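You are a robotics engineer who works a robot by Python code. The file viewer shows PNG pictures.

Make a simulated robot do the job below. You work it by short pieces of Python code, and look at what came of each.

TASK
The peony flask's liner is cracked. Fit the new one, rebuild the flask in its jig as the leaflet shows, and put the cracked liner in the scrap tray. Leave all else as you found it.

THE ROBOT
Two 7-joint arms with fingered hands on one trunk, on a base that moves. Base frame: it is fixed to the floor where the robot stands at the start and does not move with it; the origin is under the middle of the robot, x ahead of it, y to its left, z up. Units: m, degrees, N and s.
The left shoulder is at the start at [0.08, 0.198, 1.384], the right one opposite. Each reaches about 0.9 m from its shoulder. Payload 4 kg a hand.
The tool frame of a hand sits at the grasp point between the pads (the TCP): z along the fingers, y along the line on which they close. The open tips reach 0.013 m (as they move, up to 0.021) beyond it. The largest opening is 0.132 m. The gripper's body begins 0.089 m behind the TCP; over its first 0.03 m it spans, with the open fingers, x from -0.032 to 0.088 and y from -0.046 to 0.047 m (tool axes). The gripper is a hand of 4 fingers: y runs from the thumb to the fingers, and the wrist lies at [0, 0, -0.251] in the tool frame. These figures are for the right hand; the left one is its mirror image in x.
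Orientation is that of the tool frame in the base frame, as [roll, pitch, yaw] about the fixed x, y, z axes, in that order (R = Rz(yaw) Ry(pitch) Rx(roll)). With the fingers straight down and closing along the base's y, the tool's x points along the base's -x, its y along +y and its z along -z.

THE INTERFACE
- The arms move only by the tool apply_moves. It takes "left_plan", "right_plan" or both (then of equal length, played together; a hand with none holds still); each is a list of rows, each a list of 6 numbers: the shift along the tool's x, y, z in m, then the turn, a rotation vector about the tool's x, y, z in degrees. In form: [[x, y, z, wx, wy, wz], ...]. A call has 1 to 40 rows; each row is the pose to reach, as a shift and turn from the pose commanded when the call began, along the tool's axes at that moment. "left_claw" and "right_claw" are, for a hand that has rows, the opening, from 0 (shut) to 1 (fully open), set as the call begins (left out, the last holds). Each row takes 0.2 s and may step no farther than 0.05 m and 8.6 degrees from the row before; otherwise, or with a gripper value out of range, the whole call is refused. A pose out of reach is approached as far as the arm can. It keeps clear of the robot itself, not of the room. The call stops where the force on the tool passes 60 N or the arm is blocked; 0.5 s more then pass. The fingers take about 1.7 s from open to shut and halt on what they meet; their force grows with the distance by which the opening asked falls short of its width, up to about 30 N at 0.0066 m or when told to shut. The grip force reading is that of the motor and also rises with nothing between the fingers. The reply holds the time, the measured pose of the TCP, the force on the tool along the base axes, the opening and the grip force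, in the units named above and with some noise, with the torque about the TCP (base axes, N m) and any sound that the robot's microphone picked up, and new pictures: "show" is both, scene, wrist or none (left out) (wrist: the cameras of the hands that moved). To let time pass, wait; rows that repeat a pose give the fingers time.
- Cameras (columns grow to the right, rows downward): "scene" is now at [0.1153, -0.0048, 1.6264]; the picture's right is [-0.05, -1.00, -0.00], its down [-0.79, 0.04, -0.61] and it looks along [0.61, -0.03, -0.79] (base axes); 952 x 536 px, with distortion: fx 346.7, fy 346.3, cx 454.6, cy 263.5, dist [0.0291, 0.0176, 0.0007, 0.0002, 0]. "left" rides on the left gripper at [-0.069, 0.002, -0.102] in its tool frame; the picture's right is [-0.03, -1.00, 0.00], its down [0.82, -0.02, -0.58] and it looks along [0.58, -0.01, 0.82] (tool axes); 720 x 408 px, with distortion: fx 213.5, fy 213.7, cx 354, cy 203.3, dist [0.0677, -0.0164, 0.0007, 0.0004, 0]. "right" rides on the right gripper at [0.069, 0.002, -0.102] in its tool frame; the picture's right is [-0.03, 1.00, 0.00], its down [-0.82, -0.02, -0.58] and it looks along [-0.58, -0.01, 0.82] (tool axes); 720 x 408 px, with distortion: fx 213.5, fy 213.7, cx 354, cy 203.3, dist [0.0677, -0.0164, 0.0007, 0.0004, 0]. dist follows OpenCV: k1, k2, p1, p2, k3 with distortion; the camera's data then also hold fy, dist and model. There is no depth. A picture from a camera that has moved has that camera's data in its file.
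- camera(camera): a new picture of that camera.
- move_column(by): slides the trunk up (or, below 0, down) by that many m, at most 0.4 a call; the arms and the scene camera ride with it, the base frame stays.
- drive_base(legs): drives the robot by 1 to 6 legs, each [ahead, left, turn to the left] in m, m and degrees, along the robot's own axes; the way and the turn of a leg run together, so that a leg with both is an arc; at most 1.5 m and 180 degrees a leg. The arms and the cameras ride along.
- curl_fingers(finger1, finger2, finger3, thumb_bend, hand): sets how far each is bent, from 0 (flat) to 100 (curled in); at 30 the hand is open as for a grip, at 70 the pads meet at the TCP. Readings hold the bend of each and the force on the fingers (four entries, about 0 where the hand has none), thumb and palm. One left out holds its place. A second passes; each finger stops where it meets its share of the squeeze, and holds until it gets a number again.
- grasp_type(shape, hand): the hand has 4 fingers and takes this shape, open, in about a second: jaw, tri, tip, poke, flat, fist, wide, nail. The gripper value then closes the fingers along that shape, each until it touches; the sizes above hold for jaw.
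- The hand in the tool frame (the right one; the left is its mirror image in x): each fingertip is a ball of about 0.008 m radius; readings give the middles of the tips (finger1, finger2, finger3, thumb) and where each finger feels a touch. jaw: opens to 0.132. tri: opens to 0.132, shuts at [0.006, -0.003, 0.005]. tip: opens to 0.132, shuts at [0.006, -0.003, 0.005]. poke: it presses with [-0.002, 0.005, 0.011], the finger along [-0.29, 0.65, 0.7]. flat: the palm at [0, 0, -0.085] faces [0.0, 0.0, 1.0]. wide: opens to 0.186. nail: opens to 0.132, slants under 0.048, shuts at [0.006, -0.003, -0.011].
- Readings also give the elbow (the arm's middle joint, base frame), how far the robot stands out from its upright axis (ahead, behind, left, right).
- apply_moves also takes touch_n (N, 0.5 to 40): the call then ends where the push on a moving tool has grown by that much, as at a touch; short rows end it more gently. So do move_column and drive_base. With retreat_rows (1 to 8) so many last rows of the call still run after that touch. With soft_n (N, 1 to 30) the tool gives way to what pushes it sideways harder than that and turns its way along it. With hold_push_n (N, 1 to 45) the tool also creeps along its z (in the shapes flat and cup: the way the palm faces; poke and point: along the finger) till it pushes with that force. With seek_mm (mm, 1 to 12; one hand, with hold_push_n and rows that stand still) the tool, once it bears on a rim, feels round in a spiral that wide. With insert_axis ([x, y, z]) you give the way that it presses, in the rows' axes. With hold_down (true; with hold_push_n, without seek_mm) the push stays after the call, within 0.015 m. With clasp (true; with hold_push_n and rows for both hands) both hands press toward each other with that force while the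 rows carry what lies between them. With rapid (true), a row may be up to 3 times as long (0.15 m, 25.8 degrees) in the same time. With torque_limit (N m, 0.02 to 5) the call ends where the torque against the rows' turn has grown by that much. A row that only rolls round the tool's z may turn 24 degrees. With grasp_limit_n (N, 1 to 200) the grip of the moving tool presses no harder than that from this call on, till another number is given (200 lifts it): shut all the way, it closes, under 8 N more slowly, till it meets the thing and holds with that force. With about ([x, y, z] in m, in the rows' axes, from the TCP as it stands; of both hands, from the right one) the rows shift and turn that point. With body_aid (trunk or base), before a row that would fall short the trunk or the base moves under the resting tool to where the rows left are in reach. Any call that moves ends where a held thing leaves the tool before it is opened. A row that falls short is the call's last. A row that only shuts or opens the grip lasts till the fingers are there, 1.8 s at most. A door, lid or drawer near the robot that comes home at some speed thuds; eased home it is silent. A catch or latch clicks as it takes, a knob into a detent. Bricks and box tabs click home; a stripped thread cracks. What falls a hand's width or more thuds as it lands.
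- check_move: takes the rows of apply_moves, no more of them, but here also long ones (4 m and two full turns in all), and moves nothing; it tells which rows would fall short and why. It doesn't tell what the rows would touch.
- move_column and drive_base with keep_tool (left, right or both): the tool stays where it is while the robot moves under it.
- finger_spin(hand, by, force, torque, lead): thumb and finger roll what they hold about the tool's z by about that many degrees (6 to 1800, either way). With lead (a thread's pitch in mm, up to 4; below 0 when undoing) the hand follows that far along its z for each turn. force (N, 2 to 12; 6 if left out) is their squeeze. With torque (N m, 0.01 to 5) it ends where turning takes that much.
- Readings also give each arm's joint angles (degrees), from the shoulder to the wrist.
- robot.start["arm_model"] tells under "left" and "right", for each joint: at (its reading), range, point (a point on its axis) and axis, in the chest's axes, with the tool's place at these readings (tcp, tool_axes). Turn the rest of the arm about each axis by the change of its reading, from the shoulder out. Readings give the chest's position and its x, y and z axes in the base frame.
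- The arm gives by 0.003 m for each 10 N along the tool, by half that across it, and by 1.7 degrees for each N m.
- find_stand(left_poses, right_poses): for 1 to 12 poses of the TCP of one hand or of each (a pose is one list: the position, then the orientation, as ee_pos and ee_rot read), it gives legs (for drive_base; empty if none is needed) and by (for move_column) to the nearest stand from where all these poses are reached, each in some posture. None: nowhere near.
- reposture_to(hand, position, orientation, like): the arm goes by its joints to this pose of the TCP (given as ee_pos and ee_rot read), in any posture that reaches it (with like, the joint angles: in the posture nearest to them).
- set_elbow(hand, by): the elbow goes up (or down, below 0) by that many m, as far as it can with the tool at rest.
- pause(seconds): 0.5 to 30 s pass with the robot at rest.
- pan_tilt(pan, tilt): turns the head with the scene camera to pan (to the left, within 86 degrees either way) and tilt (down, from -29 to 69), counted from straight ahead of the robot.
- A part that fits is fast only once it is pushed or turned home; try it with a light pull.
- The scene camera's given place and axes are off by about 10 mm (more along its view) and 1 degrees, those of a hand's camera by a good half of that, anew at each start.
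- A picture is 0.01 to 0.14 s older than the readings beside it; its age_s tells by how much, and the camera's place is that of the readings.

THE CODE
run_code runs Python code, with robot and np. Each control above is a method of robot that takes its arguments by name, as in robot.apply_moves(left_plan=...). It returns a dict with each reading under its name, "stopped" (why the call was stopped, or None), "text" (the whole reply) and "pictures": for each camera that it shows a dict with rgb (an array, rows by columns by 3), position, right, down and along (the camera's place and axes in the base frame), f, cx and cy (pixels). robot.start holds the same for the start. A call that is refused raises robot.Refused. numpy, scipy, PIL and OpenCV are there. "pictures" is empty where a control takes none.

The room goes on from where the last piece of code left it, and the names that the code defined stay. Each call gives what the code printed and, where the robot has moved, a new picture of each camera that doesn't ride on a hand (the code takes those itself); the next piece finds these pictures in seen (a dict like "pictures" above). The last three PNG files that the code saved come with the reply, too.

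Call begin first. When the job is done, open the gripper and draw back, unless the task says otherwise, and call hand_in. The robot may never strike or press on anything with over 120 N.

Request:
begin()

```text
The code runs in /workdir/runs/start0.
time: 0.0
left_ee_pos: [0.3123, 0.0573, 0.9868]
left_ee_rot: [180.0, 0.0, -179.9]
left_contact_force: [0.0, 0.7, -0.2]
left_wrist_torque: [-0.01, 0.02, -0.04]
left_opening: 0.1318
left_grip_force: 0.1
left_shape: jaw
left_bend: [30.0, 30.0, 30.0, 30.0]
left_finger forces: [0.0, 0.1, 0.0, 0.0, 0.0, 0.0]
left_fingertips: [[-0.0175, 0.0742, 0.0055], [0.0183, 0.074, 0.005], [0.0179, -0.0736, 0.0053], [-0.0177, -0.0738, 0.0051]]
left_joint angles: [-31.1, -53.7, 81.8, 84.6, 119.8, 148.1, -119.1]
left_elbow: [0.0602, 0.2091, 1.151]
right_ee_pos: [0.3615, -0.2803, 0.9869]
right_ee_rot: [-179.9, 0.0, -179.9]
right_contact_force: [-0.6, -0.8, -0.3]
right_wrist_torque: [0.0, -0.01, 0.02]
right_opening: 0.1319
right_grip_force: 0.1
right_shape: jaw
right_bend: [30.0, 30.0, 30.0, 30.0]
right_finger forces: [0.0, 0.0, 0.0, 0.0, 0.1, 0.0]
right_fingertips: [[0.0183, 0.0738, 0.0049], [-0.0171, 0.0739, 0.005], [-0.0183, -0.0744, 0.0051], [0.0178, -0.0736, 0.0044]]
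right_joint angles: [16.4, -41.3, 72.1, 86.3, 109.6, 159.8, 3.2]
right_elbow: [0.0855, -0.1998, 1.1335]
trunk travel left (down, up): [-0.794, 0.046]
robot x, y, heading: [0.0001, -0.0012, 0.1]
stands out: [0.411, 0.275, 0.346, 0.364]
chest position: [0.0011, -0.0009, 1.3844]
chest axes: [[1.0, 0.0, -0.0008], [0.0, 1.0, 0.0003], [0.0008, -0.0003, 1.0]]
head pan, tilt: [-2.9, 52.3]
at 0 s; pictures: scene
```

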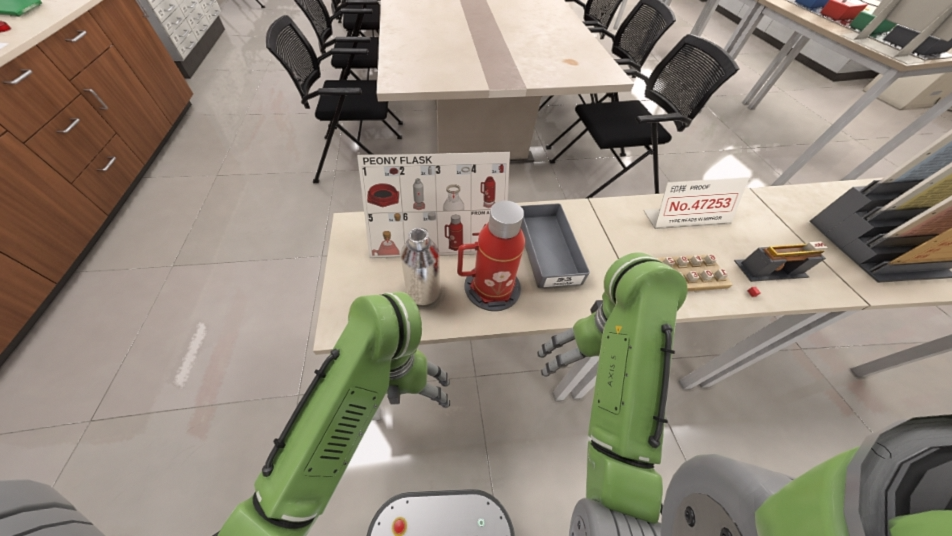

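```python
from PIL import Image
import cv2, json
print(robot.start.keys())
print(robot.start['text'][:200])
p=robot.start['pictures']['scene']
print({k:v for k,v in p.items() if k!='rgb'})
print(robot.start['arm_model'])
def crop(p,x0,y0,x1,y1,s,name):
    im=Image.fromarray(p['rgb']).crop((x0,y0,x1,y1)).resize((int((x1-x0)*s),int((y1-y0)*s)),Image.LANCZOS)
    im.save(name)
crop(p,340,140,620,330,5,'a.png')
r=robot.camera(camera='left'); Image.fromarray(r['pictures']['left']['rgb']).save('l.png')
r=robot.camera(camera='right'); Image.fromarray(r['pictures']['right']['rgb']).save('r.png')
```

```text
dict_keys(['stopped', 'text', 'time', 'left_ee_pos', 'left_ee_rot', 'left_contact_force', 'left_wrist_torque', 'left_opening', 'left_grip_force', 'left_shape', 'left_bend', 'left_finger forces', 'left_fingertips', 'left_joint angles', 'left_elbow', 'right_ee_pos', 'right_ee_rot', 'right_contact_force', 'right_wrist_torque', 'right_opening', 'right_grip_force', 'right_shape', 'right_bend', 'right_finger forces', 'right_fingertips', 'right_joint angles', 'right_elbow', 'trunk travel left (down, up)', 'robot x, y, heading', 'stands out', 'chest position', 'chest axes', 'head pan, tilt', 'pictures', 'arm_model'])
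time: 0.0
left_ee_pos: [0.3123, 0.0573, 0.9868]
left_ee_rot: [180.0, 0.0, -179.9]
left_contact_force: [0.0, 0.7, -0.2]
left_wrist_torque: [-0.01, 0.02, -0.04]
left_opening: 0.1318
left_grip_force: 0.1
{'position': array([ 0.1153, -0.0048,  1.6264]), 'right': array([-5.140e-02, -9.987e-01, -2.000e-04]), 'down': array([-0.7902,  0.0408, -0.6115]), 'along': array([ 0.6107, -0.0312, -0.7913]), 'f': 346.7, 'cx': 454.6, 'cy': 263.5, 'fy': 346.3, 'dist': array([0.0291, 0.0176, 0.0007, 0.0002, 0.    ]), 'model': 'radial', 'age_s': 0.025}
{'left': {'at': [-31.12, -53.7, 81.8, 84.65, 119.76, 148.1, -119.13], 'range': [[-107.0, 107.0], [-66.0, 124.0], [-26.0, 95.0], [2.0, 147.0], [-164.0, 164.0], [-164.0, 164.0], [-172.0, 172.0]], 'point': [[0.0788, 0.198, 0.1002], [0.0789, 0.1979, 0.0001], [-0.0369, 0.2678, -0.0994], [0.0581, 0.2105, -0.2305], [0.1471, 0.1568, -0.2259], [0.3109, 0.0579, -0.1455], [0.3109, 0.0579, -0.2155]], 'axis': [[-0.0008, 0.0003, 1.0], [-0.5168, -0.8561, -0.0002], [-0.5168, -0.8561, -0.0002], [-0.5168, -0.8561, -0.0002], [-0.7892, 0.4765, -0.3874], [-0.422, 0.7567, 0.4993], [-0.0009, 0.0006, 1.0]], 'slides': [False, False, False, False, False, False, False], 'tcp': [0.3111, 0.0578, -0.3968], 'tool_axes': [[-1.0, 0.0, -0.0009], [0.0, 1.0, -0.0006], [0.0009, -0.0006, -1.0]]}, 'right': {'at': [16.39, -41.33, 72.06, 86.25, 109.6, 159.8, 3.21], 'range': [[-107.0, 107.0], [-66.0, 124.0], [-26.0, 95.0], [2.0, 147.0], [-164.0, 164.0], [-164.0, 164.0], [-172.0, 172.0]], 'point': [[0.0788, -0.1971, 0.1003], [0.0789, -0.1971, 0.0003], [-0.0274, -0.1659, -0.1259], [0.0847, -0.1989, -0.2518], [0.1839, -0.228, -0.2395], [0.3612, -0.2802, -0.1452], [0.3613, -0.2802, -0.2152]], 'axis': [[0.0008, -0.0003, -1.0], [-0.2821, -0.9594, 0.0], [-0.2821, -0.9594, 0.0], [-0.2821, -0.9594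, 0.0], [0.8546, -0.2513, 0.4545], [0.865, 0.0483, -0.4994], [0.001, -0.0004, -1.0]], 'slides': [False, False, False, False, False, False, False], 'tcp': [0.3614, -0.2803, -0.3966], 'tool_axes': [[-1.0, 0.0, -0.0009], [0.0, 1.0, -0.0004], [0.001, -0.0004, -1.0]]}}
at 0 s; pictures: a.png, l.png, r.png
```

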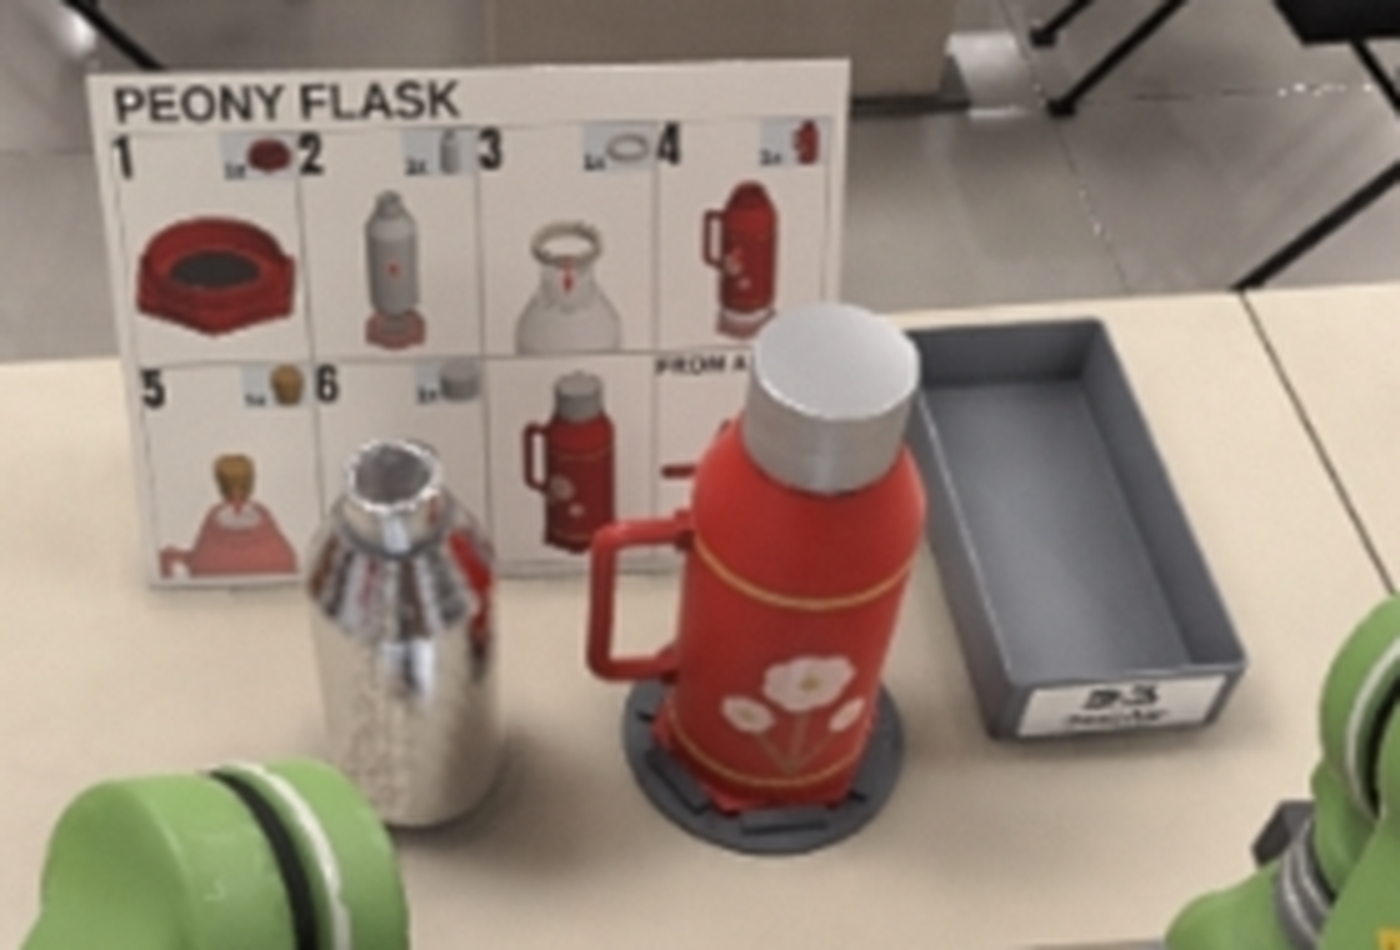

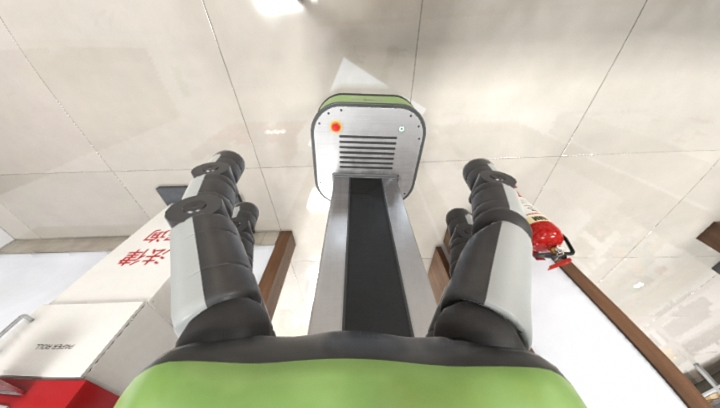

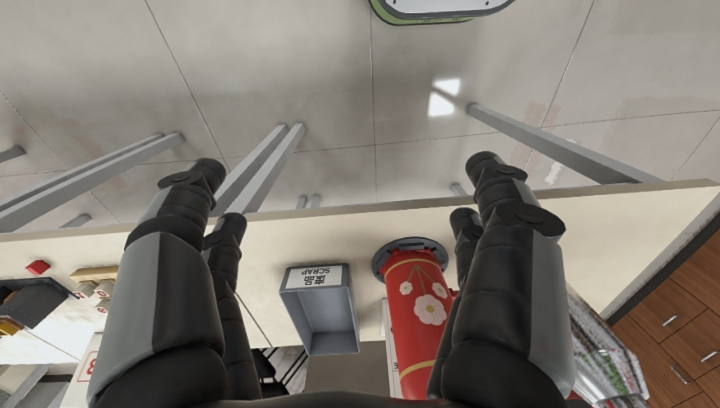

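```python
from scipy.spatial.transform import Rotation as Rot
np.set_printoptions(precision=4,suppress=True)
def K(p): return np.array([[p['f'],0,p['cx']],[0,p.get('fy',p['f']),p['cy']],[0,0,1]])
def RC(p): return np.array([p['right'],p['down'],p['along']]).T
def ray(p,u,v):
    n=cv2.undistortPointsIter(np.array([[[u,v]]],float),K(p),np.array(p['dist'],float),None,None,(cv2.TERM_CRITERIA_COUNT|cv2.TERM_CRITERIA_EPS,100,1e-9))[0,0]
    d=RC(p)@np.array([n[0],n[1],1.]); return np.array(p['position']),d/np.linalg.norm(d)
def proj(p,X):
    X=np.atleast_2d(np.array(X,float)); c=(X-p['position'])@RC(p)
    uv,_=cv2.projectPoints(c,np.zeros(3),np.zeros(3),K(p),np.array(p['dist'],float)); return uv[:,0,:]
def onz(p,u,v,z):
    o,d=ray(p,u,v); return o+d*(z-o[2])/d[2]
def tri(obs):
    A=np.zeros((3,3));b=np.zeros(3);rs=[]
    for p,u,v in obs:
        o,d=ray(p,u,v);M=np.eye(3)-np.outer(d,d);A+=M;b+=M@o;rs.append((o,M))
    X=np.linalg.solve(A,b); return X,[round(float(np.linalg.norm(M@(X-o))),4) for o,M in rs]
S0=p
R0=r['pictures']['right']
print({k:v for k,v in R0.items() if k!='rgb'})
crop(R0,250,200,500,408,5,'a.png')
# tray front top corners
print(tri([(S0,340+1005/5,140+673/5),(R0,349,286)]))
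print(tri([(S0,340+1247/5,140+660/5),(R0,279,291)]))
print(tri([(S0,340+775/5,140+853/5),(R0,408,238)]))
print(tri([(S0,754,291),(R0,38,267)]))
```

```text
{'position': array([ 0.2947, -0.2791,  1.0876]), 'right': array([0.0256, 0.9997, 0.0014]), 'down': array([ 0.8171, -0.0217,  0.576 ]), 'along': array([ 0.5759, -0.0136, -0.8174]), 'f': 213.5, 'cx': 354.0, 'cy': 203.3, 'fy': 213.7, 'dist': array([ 0.0677, -0.0164,  0.0007,  0.0004,  0.    ]), 'model': 'radial', 'age_s': 0.019}
(array([ 0.6953, -0.2925,  0.8127]), [0.0085, 0.0085])
(array([ 0.6794, -0.4266,  0.8329]), [0.0106, 0.0106])
(array([ 0.6371, -0.158 ,  0.7275]), [0.0112, 0.0112])
(array([ 0.5958, -0.8275,  0.8299]), [0.0014, 0.0014])
at 0 s; pictures: a.png
```

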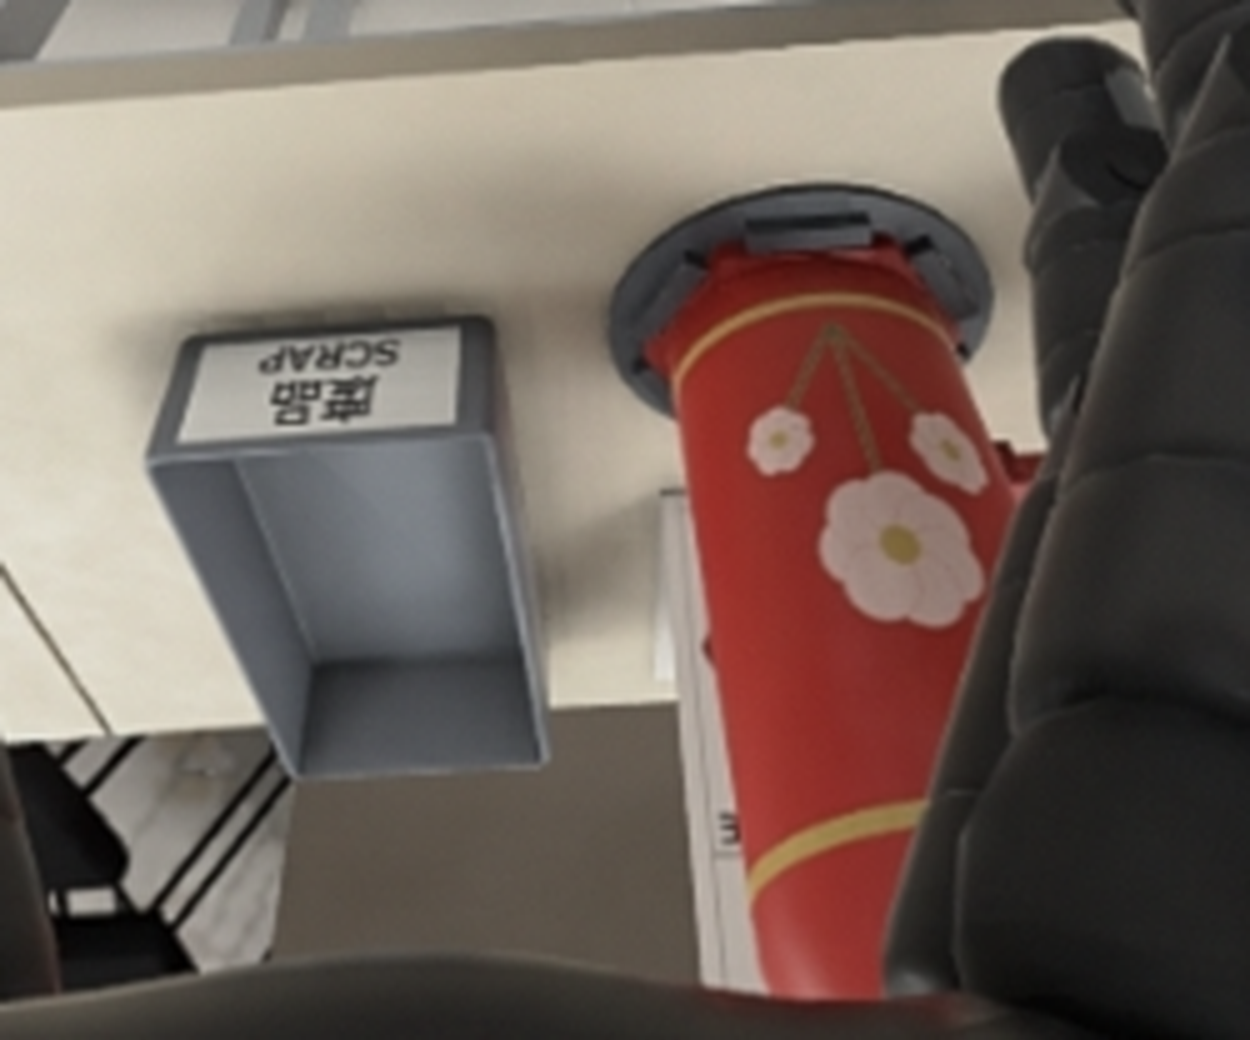

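```python
for n,(u,v) in dict(frontL=(314,349),frontR=(866,307),backL=(333,213),backR=(748,187),jig=(493,288),liner=(424,295),trayFL=(539,288),trayFR=(584,285),leafL=(370,258),leafR=(500,254)).items():
    print(n,onz(S0,u,v,0.75))
for n,(u,v) in dict(edge1=(250,221),edge2=(470,205),jigf=(408,237),trayFL=(348,264),trayFR=(287,268)).items():
    print(n,onz(R0,u,v,0.75))
last=robot.start
def upd(r):
    global last
    last=r; return r
def pose(h,r=None):
    r=r or last
    return np.array(r[h+'_ee_pos']),Rot.from_euler('xyz',r[h+'_ee_rot'],degrees=True)
def brief(r,hs=('left','right')):
    if r['stopped']: print('STOPPED:',r['stopped'])
    for h in hs:
        print(h,'pos',r[h+'_ee_pos'],'rot',r[h+'_ee_rot'],'F',r[h+'_contact_force'],'T',r[h+'_wrist_torque'],'open',r[h+'_opening'],'gf',r[h+'_grip_force'],'q',r[h+'_joint angles'])
r=robot.check_move(right_plan=[[0,0,-0.2,0,0,0]]); print(r['text']); print(r.keys())
```

```text
frontL [0.5231 0.3499 0.75  ]
frontR [ 0.5832 -1.1614  0.75  ]
backL [1.043  0.3842 0.75  ]
backR [ 1.0957 -1.1471  0.75  ]
jig [ 0.692  -0.1506  0.75  ]
liner [0.6777 0.0579 0.75  ]
trayFL [ 0.685  -0.2893  0.75  ]
trayFR [ 0.6891 -0.4273  0.75  ]
leafL [0.8283 0.2323 0.75  ]
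leafR [ 0.8232 -0.1893  0.75  ]
edge1 [ 0.5706 -0.4959  0.75  ]
edge2 [ 0.5423 -0.0632  0.75  ]
jigf [ 0.6246 -0.1703  0.75  ]
trayFL [ 0.7102 -0.3037  0.75  ]
trayFR [ 0.7194 -0.4517  0.75  ]
right hand would fall short: row 1 (row 1: the arm would meet the robot's body; short by 0.197 m and 0.0 degrees; no clear posture reaches the last pose from here; it does with the base -0.141 m ahead and 0.141 to the left; it does with the tool turned by [-21.0, -21.0, 0.0] degrees about the base axes; with body_aid the robot looks for a place from which the rows are in reach)
right fingertips at the last pose, as now bent (base frame): [[0.344, -0.207, 1.182], [0.38, -0.207, 1.182], [0.38, -0.355, 1.182], [0.344, -0.355, 1.182]]
dict_keys(['stopped', 'text', 'right hand would fall short', 'right fingertips at the last pose, as now bent (base frame)', 'pictures'])
at 0 s; pictures: scene
```

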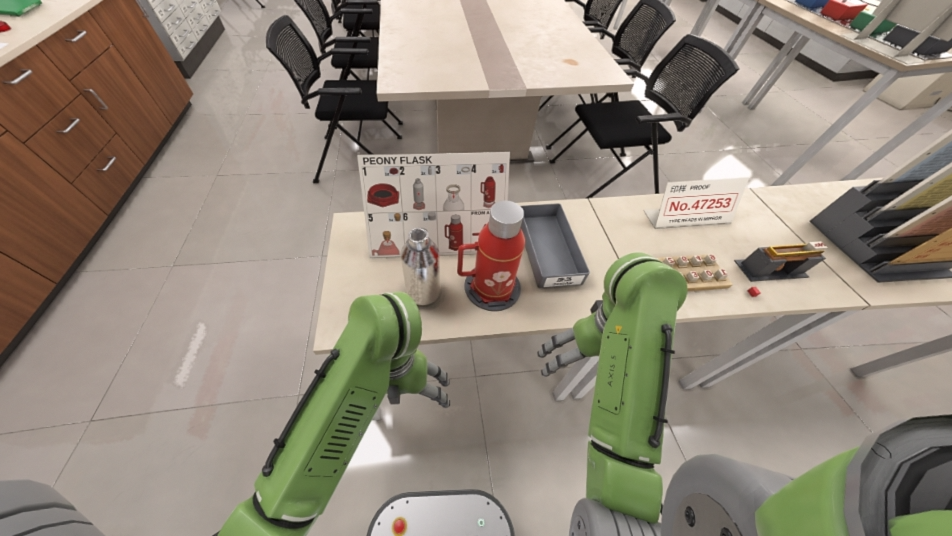

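```python
from scipy.optimize import least_squares
AM=robot.start['arm_model']
def fk(h,q,r=None,links=False):
    r=r or last
    m=AM[h]; R=np.eye(3); t=np.zeros(3); pts=[]
    for i in range(7):
        a=np.array(m['axis'][i]);a=a/np.linalg.norm(a);pnt=np.array(m['point'][i])
        pts.append(R@pnt+t)
        Ri=Rot.from_rotvec(a*np.radians(q[i]-m['at'][i])).as_matrix()
        t=t+R@(pnt-Ri@pnt); R=R@Ri
    P=R@np.array(m['tcp'])+t; A=R@np.array(m['tool_axes']).T
    C=np.array(r['chest axes']).T; c=np.array(r['chest position'])
    if links: return [C@x+c for x in pts]+[C@P+c]
    return C@P+c,Rot.from_matrix(C@A)
def ik(h,P,R,q0=None,r=None,w=0.00002):
    rg=np.array(AM[h]['range']); q0=np.array(q0 if q0 is not None else last[h+'_joint angles'],float)
    q0=np.clip(q0,rg[:,0]+2.1,rg[:,1]-2.1)
    def f(q):
        p_,R_=fk(h,q,r); return np.r_[p_-P,0.2*(R_*R.inv()).as_rotvec(),w*(q-q0)]
    s=least_squares(f,q0,bounds=(rg[:,0]+2,rg[:,1]-2),x_scale=50,max_nfev=60)
    return s.x,np.linalg.norm(s.fun[:3]),np.degrees(np.linalg.norm(s.fun[3:6])/0.2)
def ori(z,y):
    z=np.array(z,float);z/=np.linalg.norm(z);y=np.array(y,float);y=y-z*(y@z);y/=np.linalg.norm(y)
    return Rot.from_matrix(np.array([np.cross(y,z),y,z]).T)
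def eul(R): return [float(x) for x in R.as_euler('xyz',degrees=True)]
def rows_to(h,wps,step=0.03,astep=6,start=None):
    p0,R0_=start or pose(h); rows=[]; pp,Rp=p0,R0_
    for P,R in wps:
        P=np.array(P,float); R=R if R is not None else Rp
        dv=(Rp.inv()*R).as_rotvec()
        n=max(1,int(np.ceil(max(np.linalg.norm(P-pp)/step,np.degrees(np.linalg.norm(dv))/astep))))
        for i in range(1,n+1):
            Pi=pp+(P-pp)*i/n; Ri=Rp*Rot.from_rotvec(dv*i/n)
            rows.append([float(x) for x in np.r_[R0_.inv().apply(Pi-p0),(R0_.inv()*Ri).as_rotvec(degrees=True)]])
        pp,Rp=P,R
    return rows
def chk(h,wps):
    rows=rows_to(h,wps,step=0.1,astep=20)
    r=robot.check_move(**{h+'_plan':rows}); print(r['text'].split('\n')[0])
def go(h,wps,step=0.03,astep=6,claw=None,quiet=False,**kw):
    rows=rows_to(h,wps,step,astep)
    assert len(rows)<=40,len(rows)
    a={h+'_plan':rows}
    if claw is not None: a[h+'_claw']=claw
    r=upd(robot.apply_moves(**a,**kw))
    if not quiet: brief(r,(h,))
    return r
PICS={}
def snap(c,name=None,save=True):
    r=robot.camera(camera=c); p=r['pictures'][c]
    if name:
        PICS[name]=p
        if save: Image.fromarray(p['rgb']).save(name+'.png')
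    return p
for h in ('left','right'): print(fk(h,last[h+'_joint angles'])[0],eul(fk(h,last[h+'_joint angles'])[1]))
# right hand: fingers forward & down, camera under or above
for nm,P,R in [('a',[0.50,-0.30,1.08],ori([0.6,0,-0.8],[0,1,0])),('b',[0.55,-0.32,1.1],ori([1,0.3,0],[0,-1,0])),('c',[0.55,-0.3,1.15],ori([0,0,-1],[0,1,0]))]:
    print(nm,ik('right',np.array(P),R)); chk('right',[(P,R)])
```

```text
[0.3117 0.057  0.9871] [-179.97708581071407, -0.05615532134548097, -179.96544265142813]
[ 0.3627 -0.2813  0.9881] [-179.9603967646862, 0.12371378432940765, -179.99996634313936]
a (array([ 20.7437, -26.2896,  54.72  , 103.6474, 151.7052, 119.5577,
        33.994 ]), np.float64(8.292903161564797e-06), np.float64(0.005841497865335369))
every row is in reach
b (array([ 36.9438,  25.9267, -12.038 , 133.1789, 162.    , 150.2859,
       170.    ]), np.float64(0.05204080598814584), np.float64(45.65006726691083))
right hand would fall short: row 5, 6, 7, 8, 9 (row 5: joint 5, 6 at its end (1 is at the shoulder); short by 0.018 m and 13.0 degrees; another posture of the arm reaches the last pose; with body_aid the robot looks for a place from which the rows are in reach)
c (array([ 12.2378,  12.8751,  89.4933,  15.2174, 107.5719, 162.    ,
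         5.332 ]), np.float64(1.4011716846970259e-05), np.float64(0.008441652523704681))
every row is in reach
at 0 s; pictures: scene
```

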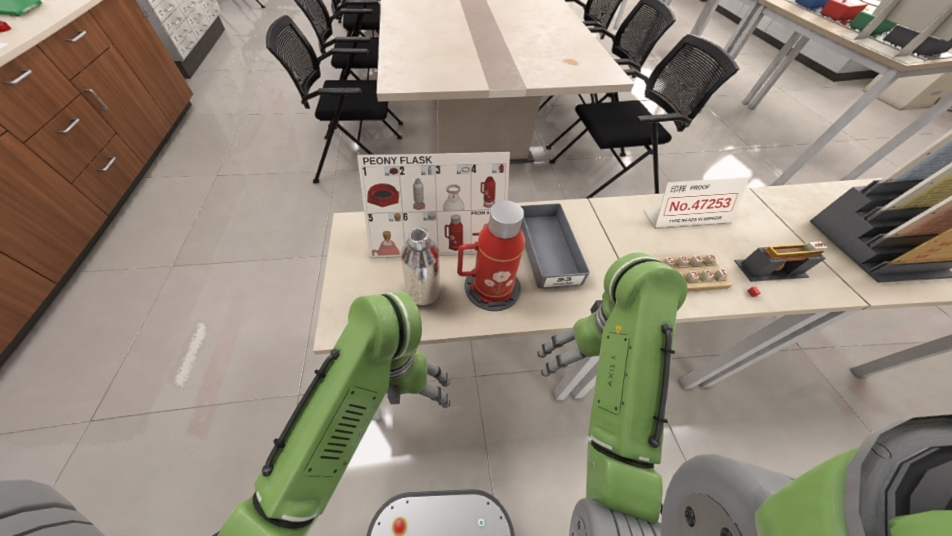

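```python
r=go('right',[([0.50,-0.30,1.0],ori([0.6,0.2,-0.8],[-0.3,1,0]))])
snap('right','r1')
W=[([0.36,0.15,1.0],ori([0.3,0,-1],[0,1,0])),([0.52,0.18,1.05],ori([1,-0.3,-0.3],[0.3,1,0]))]
chk('left',W)
```

```text
right pos [0.497, -0.299, 1.0008] rot [178.5, 36.3, -164.6] F [-1.0, 0.4, 0.9] T [0.02, 0.0, 0.0] open 0.1319 gf 0.0 q [28.1, -17.5, 37.4, 105.6, 164.3, 120.5, 14.6]
left hand would fall short: row 4, 5 (row 4: joint 5 at its end (1 is at the shoulder); short by 0.015 m and 5.0 degrees; another posture of the arm reaches the last pose; with body_aid the robot looks for a place from which the rows are in reach)
at 2 s; pictures: scene, r1.png
```

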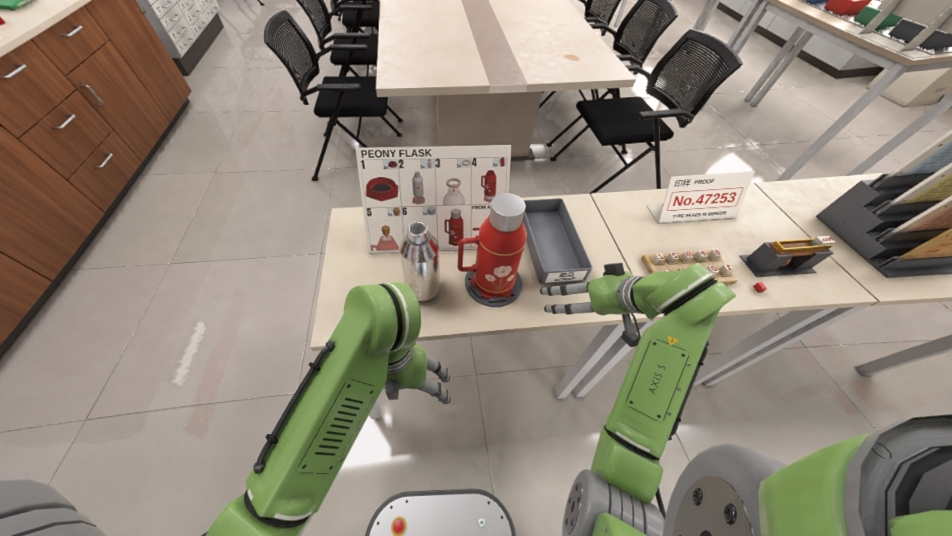

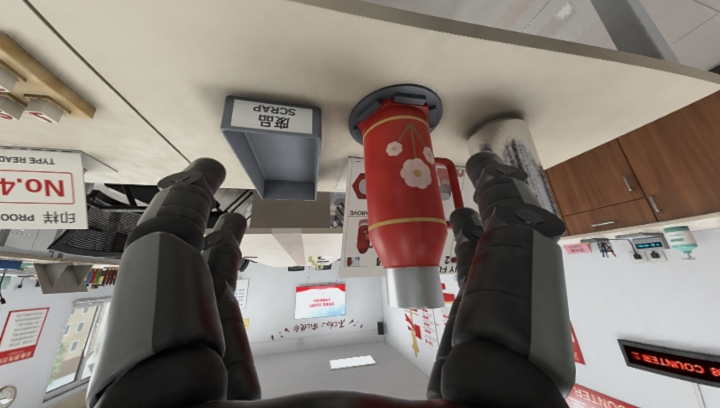

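```python
print(last['chest position'],last['trunk travel left (down, up)'])
rng=np.random.default_rng(0)
def margin(h,q):
    rg=np.array(AM[h]['range']); return float(np.min(np.minimum(q-rg[:,0],rg[:,1]-q)))
def iks(h,P,R,r=None,n=14):
    out=[]
    for k in range(n):
        q0=np.array([0,-10,40,70,*rng.uniform(-150,150,3)])
        q,e,a=ik(h,np.array(P,float),R,q0,r)
        if e<0.002 and a<1 and not any(np.abs(q[4:]-o[4:]).max()<35 for o in out): out.append(q)
    return [np.round(o).astype(int).tolist() for o in out]
print(iks('left',[0.6,0.18,1.0],ori([1,-0.2,-0.2],[0.2,1,0])))
print(iks('left',[0.6,0.18,1.0],ori([1,-0.2,-0.2],[-0.2,-1,0])))
print(iks('right',[0.6,-0.3,1.0],ori([1,0.3,-0.2],[0.2,-1,0])))
print(iks('right',[0.6,-0.3,1.0],ori([1,0.3,-0.2],[-0.2,1,0])))
```

```text
[0.0019, -0.0008, 1.3614] [-0.794, 0.046]
[[6, -49, 74, 58, -113, 21, -170], [6, -55, 90, 43, -94, 20, 170], [6, -38, 53, 77, 61, -25, 41], [6, -56, 93, 39, 102, -20, -5]]
[[6, -22, 21, 99, 50, -31, -124], [6, -56, 93, 38, 106, -20, 170], [6, -26, 29, 94, -144, 30, 38], [6, -56, 93, 39, -89, 20, -15]]
[[31, -39, 85, 33, -109, 55, 161], [31, -19, 35, 81, 87, -59, 34], [31, 3, -11, 109, -131, 61, -170]]
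[[31, -19, 35, 80, 87, -59, -146], [31, -25, 47, 71, -123, 58, -1]]
at 2 s; pictures: none, as the robot has not moved
```

```python
def jpath(h,q1,n=10):
    q0=np.array(last[h+'_joint angles'])
    for s in np.linspace(0,1,n+1):
        q=q0+(np.array(q1)-q0)*s; P,R=fk(h,q); print(round(s,1),P,R.apply([0,0,1]))
P=np.array([0.5,0.28,1.06]);R=ori([1,-0.1,-0.4],[0.1,1,0])
sol=iks('left',P,R);print(sol)
q,e,a=ik('left',P,R,[6,-38,53,77,61,-25,41]);print(q,e,a)
jpath('left',q)
```

```text
[[30, -64, 72, 93, 61, -56, 55], [30, -47, 49, 109, -156, 64, -149]]
[ 29.5787 -60.8799  67.9272  96.2865  60.4747 -57.5202  57.4479] 6.69524897876211e-06 0.002862205786961967
0.0 [0.3126 0.0569 0.9869] [ 0.0006  0.0001 -1.    ]
0.1 [0.3922 0.1481 0.9958] [ 0.279   0.2547 -0.9259]
0.2 [0.4512 0.2343 1.0373] [ 0.4893  0.4874 -0.7232]
0.3 [0.4891 0.301  1.0996] [ 0.6286  0.6421 -0.4388]
0.4 [0.5107 0.339  1.1669] [ 0.7167  0.6841 -0.1354]
0.5 [0.5236 0.3471 1.2227] [0.7828 0.6104 0.1209]
0.6 [0.5336 0.3323 1.2529] [0.8498 0.4499 0.2746]
0.7 [0.5423 0.3068 1.2491] [0.9225 0.2526 0.292 ]
0.8 [0.5454 0.2838 1.2102] [0.983  0.073  0.1688]
0.9 [0.5344 0.2736 1.1429] [ 0.9965 -0.0475 -0.069 ]
1.0 [0.5  0.28 1.06] [ 0.9245 -0.0924 -0.3698]
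at 2 s; pictures: none, as the robot has not moved
```

```python
r=upd(robot.reposture_to(hand='left',position=P.tolist(),orientation=eul(R),like=q.tolist())); brief(r); print(r['chest position'])
snap('left','l1');
```

```text
Traceback (most recent call last):
  File "code8", line 2, in <module>
    r=upd(robot.reposture_to(hand='left',position=P.tolist(),orientation=eul(R),like=q.tolist())); brief(r); print(r['chest position'])
          ~~~~~~~~~~~~~~~~~~^^^^^^^^^^^^^^^^^^^^^^^^^^^^^^^^^^^^^^^^^^^^^^^^^^^^^^^^^^^^^^^^^^^^
Refused: it found no way there; nothing moved
at 2 s; pictures: scene
```

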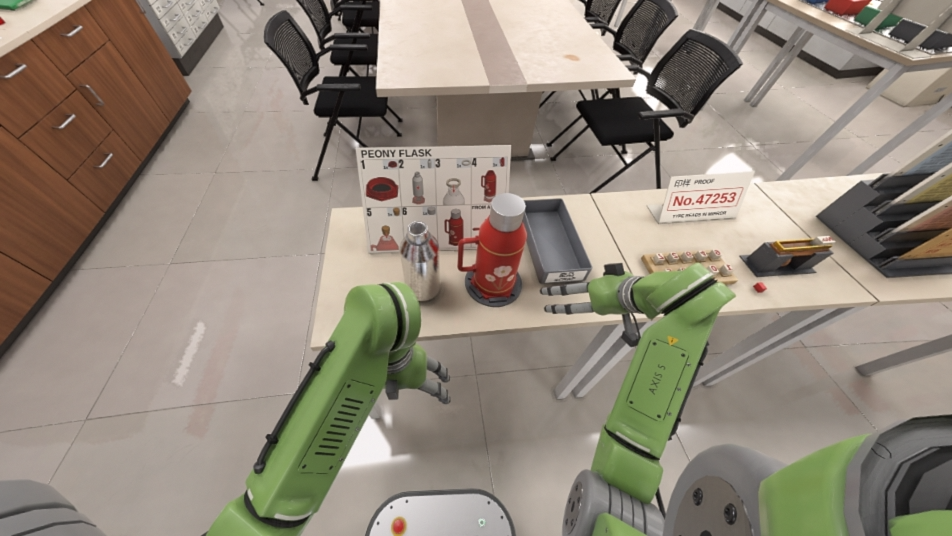

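```python
def repo_q(h,q):
    P_,R_=fk(h,q)
    r=upd(robot.reposture_to(hand=h,position=P_.tolist(),orientation=eul(R_),like=[float(x) for x in q])); brief(r,(h,)); print(r['chest position']); return r
q0=np.array(last['left_joint angles'])
repo_q('left',q0+(q-q0)*0.5)
repo_q('left',q)
snap('left','l1');
```

```text
left pos [0.5227, 0.3458, 1.2225] rot [-9.4, 83.3, 28.5] F [-0.4, 0.3, 0.7] T [0.0, 0.03, -0.02] open 0.1318 gf 0.0 q [-1.0, -57.9, 76.8, 90.3, 90.8, 46.4, -33.0]
[0.0017, -0.0011, 1.3638]
Traceback (most recent call last):
  File "code9", line 7, in <module>
    repo_q('left',q)
    ~~~~~~^^^^^^^^^^
  File "code9", line 4, in repo_q
    r=upd(robot.reposture_to(hand=h,position=P_.tolist(),orientation=eul(R_),like=[float(x) for x in q])); brief(r,(h,)); print(r['chest position']); return r
          ~~~~~~~~~~~~~~~~~~^^^^^^^^^^^^^^^^^^^^^^^^^^^^^^^^^^^^^^^^^^^^^^^^^^^^^^^^^^^^^^^^^^^^^^^^^^^^
Refused: it found no way there; nothing moved
at 5 s; pictures: scene
```

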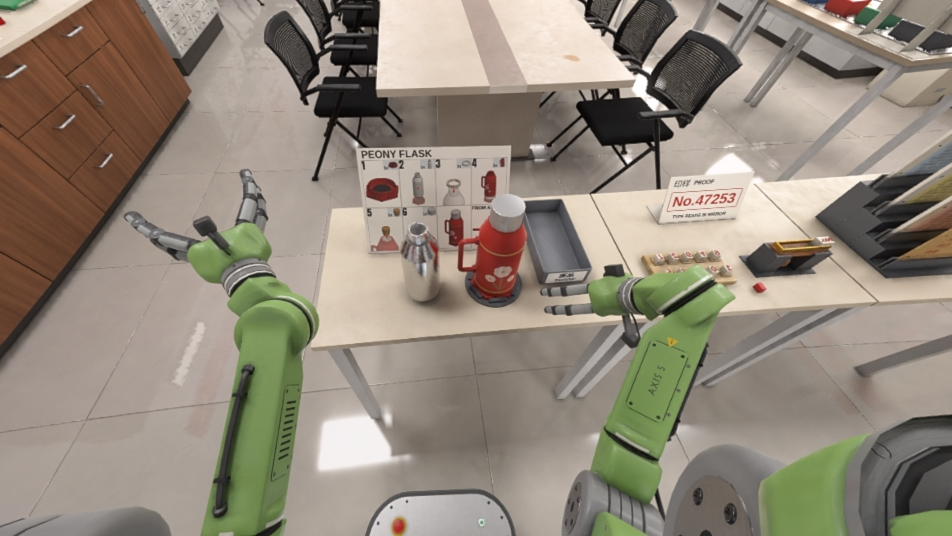

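```python
P=np.array([0.66,0.22,1.08]);R=ori([1,-0.15,-0.1],[0.15,1,0])
chk('left',[(P,R)])
print(iks('left',P,R))
```

```text
left hand would fall short: row 2, 3 (row 2: the arm would meet the robot's body; short by 0.019 m and 4.0 degrees; another posture of the arm reaches the last pose; with body_aid the robot looks for a place from which the rows are in reach)
[[10, -30, 59, 70, -135, 28, -148], [10, -32, 64, 66, 62, -27, 42]]
at 5 s; pictures: scene
```

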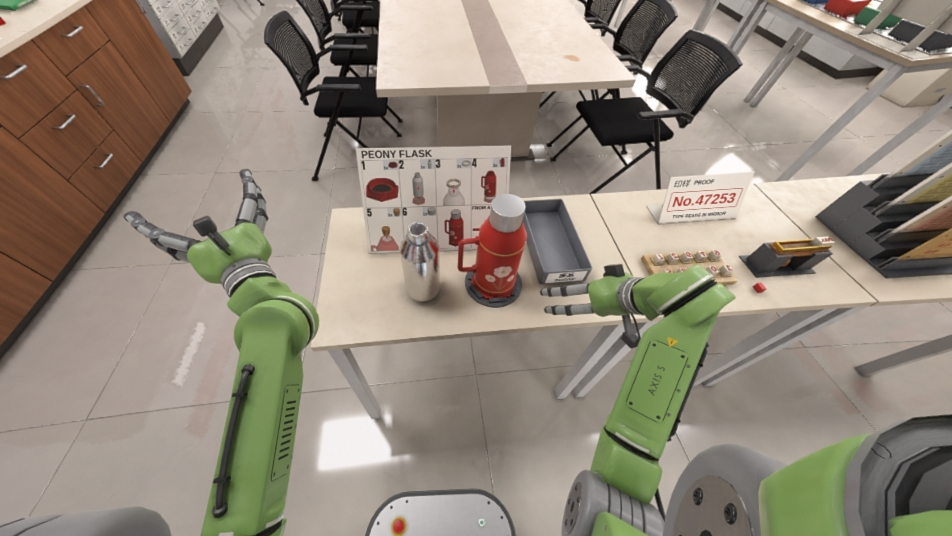

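```python
q,e,a=ik('left',P,R,[10,-32,64,66,62,-27,42]); jpath('left',q,5)
repo_q('left',q)
p=snap('left','l1'); crop(p,180,0,540,260,4,'a.png')
```

```text
0.0 [0.5234 0.3463 1.2231] [0.7825 0.6116 0.1169]
0.2 [0.557  0.3229 1.2327] [0.8461 0.4785 0.2349]
0.4 [0.5907 0.2922 1.2233] [0.9105 0.3105 0.273 ]
0.6 [0.6219 0.2607 1.1932] [0.9652 0.134  0.2248]
0.8 [0.6464 0.2349 1.1441] [ 0.9951 -0.0257  0.0954]
1.0 [0.66 0.22 1.08] [ 0.9841 -0.1476 -0.0984]
left pos [0.6595, 0.2197, 1.0791] rot [179.5, 84.3, 171.2] F [0.4, -0.2, 0.0] T [0.0, -0.01, 0.0] open 0.1318 gf 0.0 q [10.1, -35.9, 71.7, 59.7, 65.8, -24.9, 36.7]
[0.0015, 0.0005, 1.3628]
at 7 s; pictures: scene, l1.png, a.png
```

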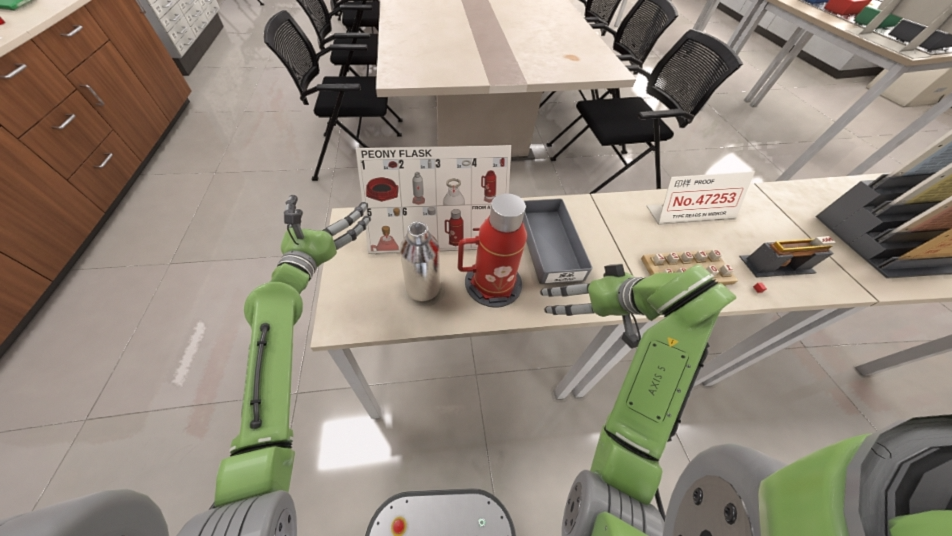

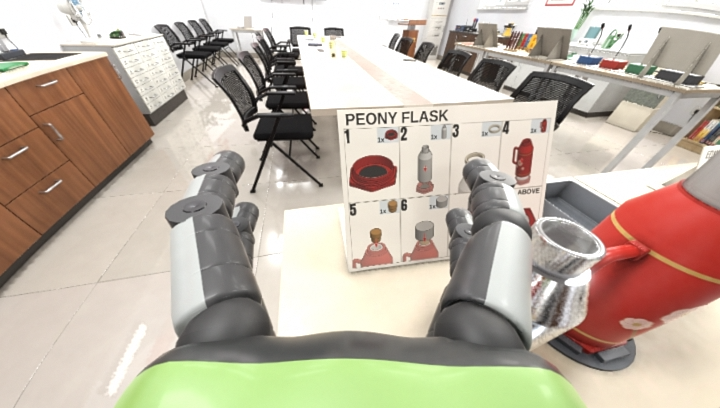

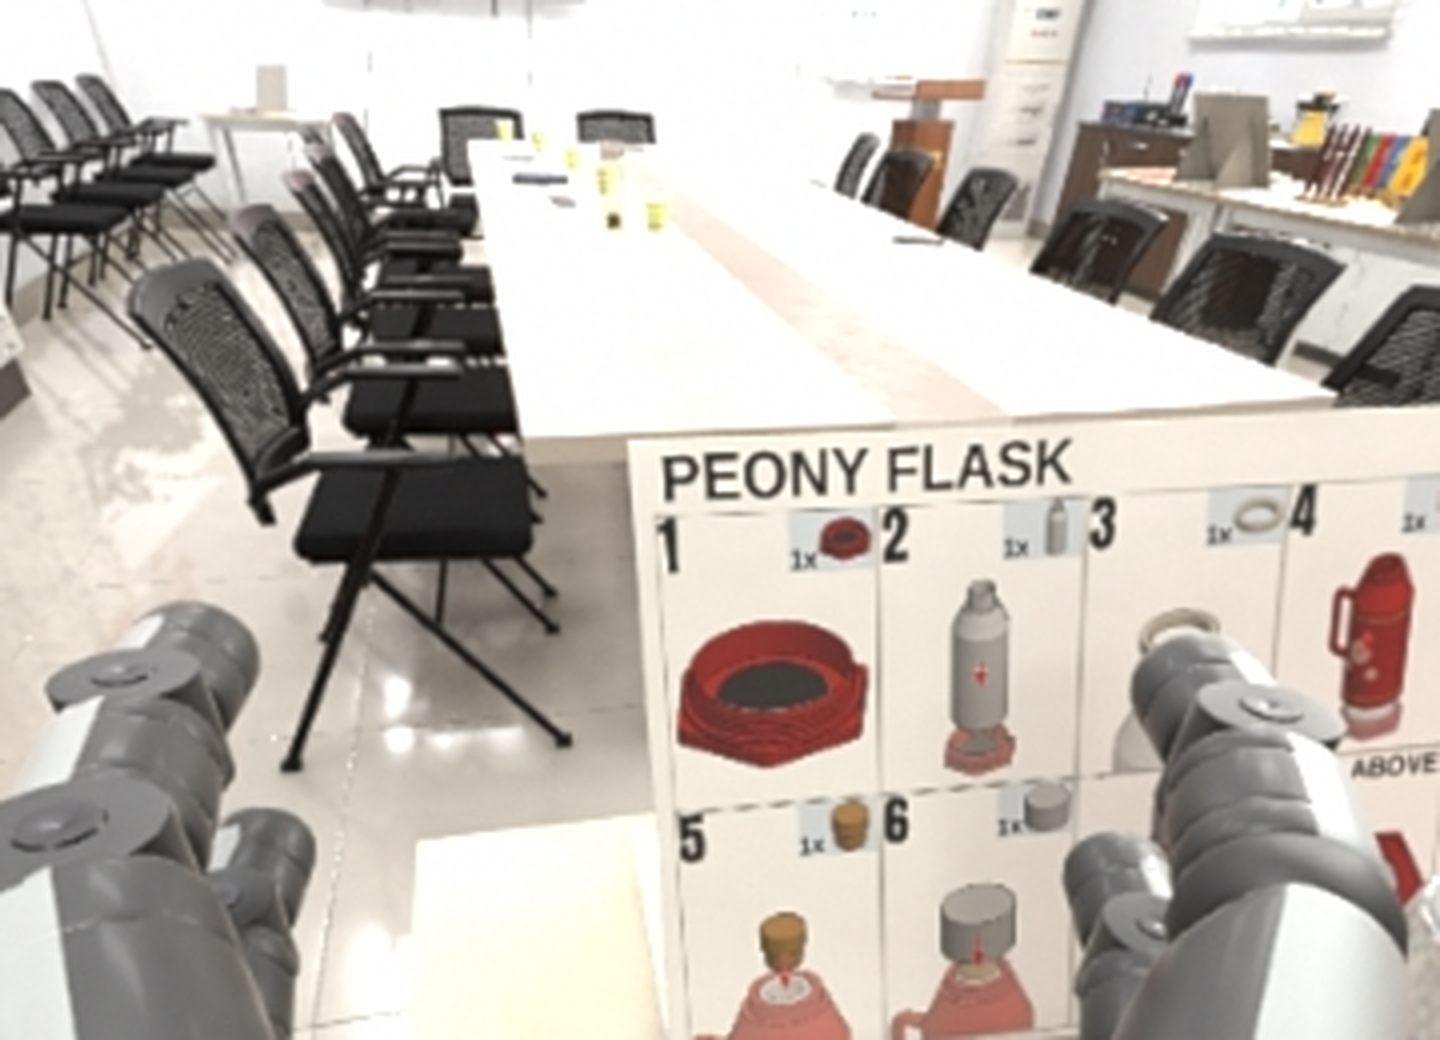

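```python
L1=PICS['l1']
print('liner top',tri([(S0,418.6,234.6),(L1,568,237)]))
print('leaf TL',tri([(S0,357.6,155),(L1,337,110)]))
print('leaf TR',tri([(S0,510,151.8),(L1,558,100)]))
print('leaf BL',tri([(S0,370,257),(L1,350,272)]))
print('table BL',tri([(S0,333,213),(L1,284,210)]))
```

```text
liner top (array([0.659 , 0.0509, 1.0316]), [0.0031, 0.0031])
leaf TL (array([0.9478, 0.2131, 1.0451]), [0.009, 0.009])
leaf TR (array([ 0.951 , -0.2045,  1.0427]), [0.003, 0.003])
leaf BL (array([0.7577, 0.2073, 0.8427]), [0.001, 0.001])
table BL (array([0.892 , 0.3207, 0.8819]), [0.0082, 0.0082])
at 7 s; pictures: none, as the robot has not moved
```

```python
W=[([0.72,0.08,1.14],ori([1,-0.25,-0.2],[0.25,1,0]))]
chk('left',W)
go('left',W); p=snap('left','l2'); crop(p,180,40,560,340,4,'a.png')
```

```text
every row is in reach
left pos [0.7192, 0.0789, 1.1396] rot [-178.9, 79.0, 166.9] F [0.0, -0.7, -0.2] T [0.02, 0.02, 0.02] open 0.1318 gf 0.0 q [-8.2, -26.7, 94.6, 30.0, 23.7, -22.7, 77.9]
at 9 s; pictures: scene, l2.png, a.png
```

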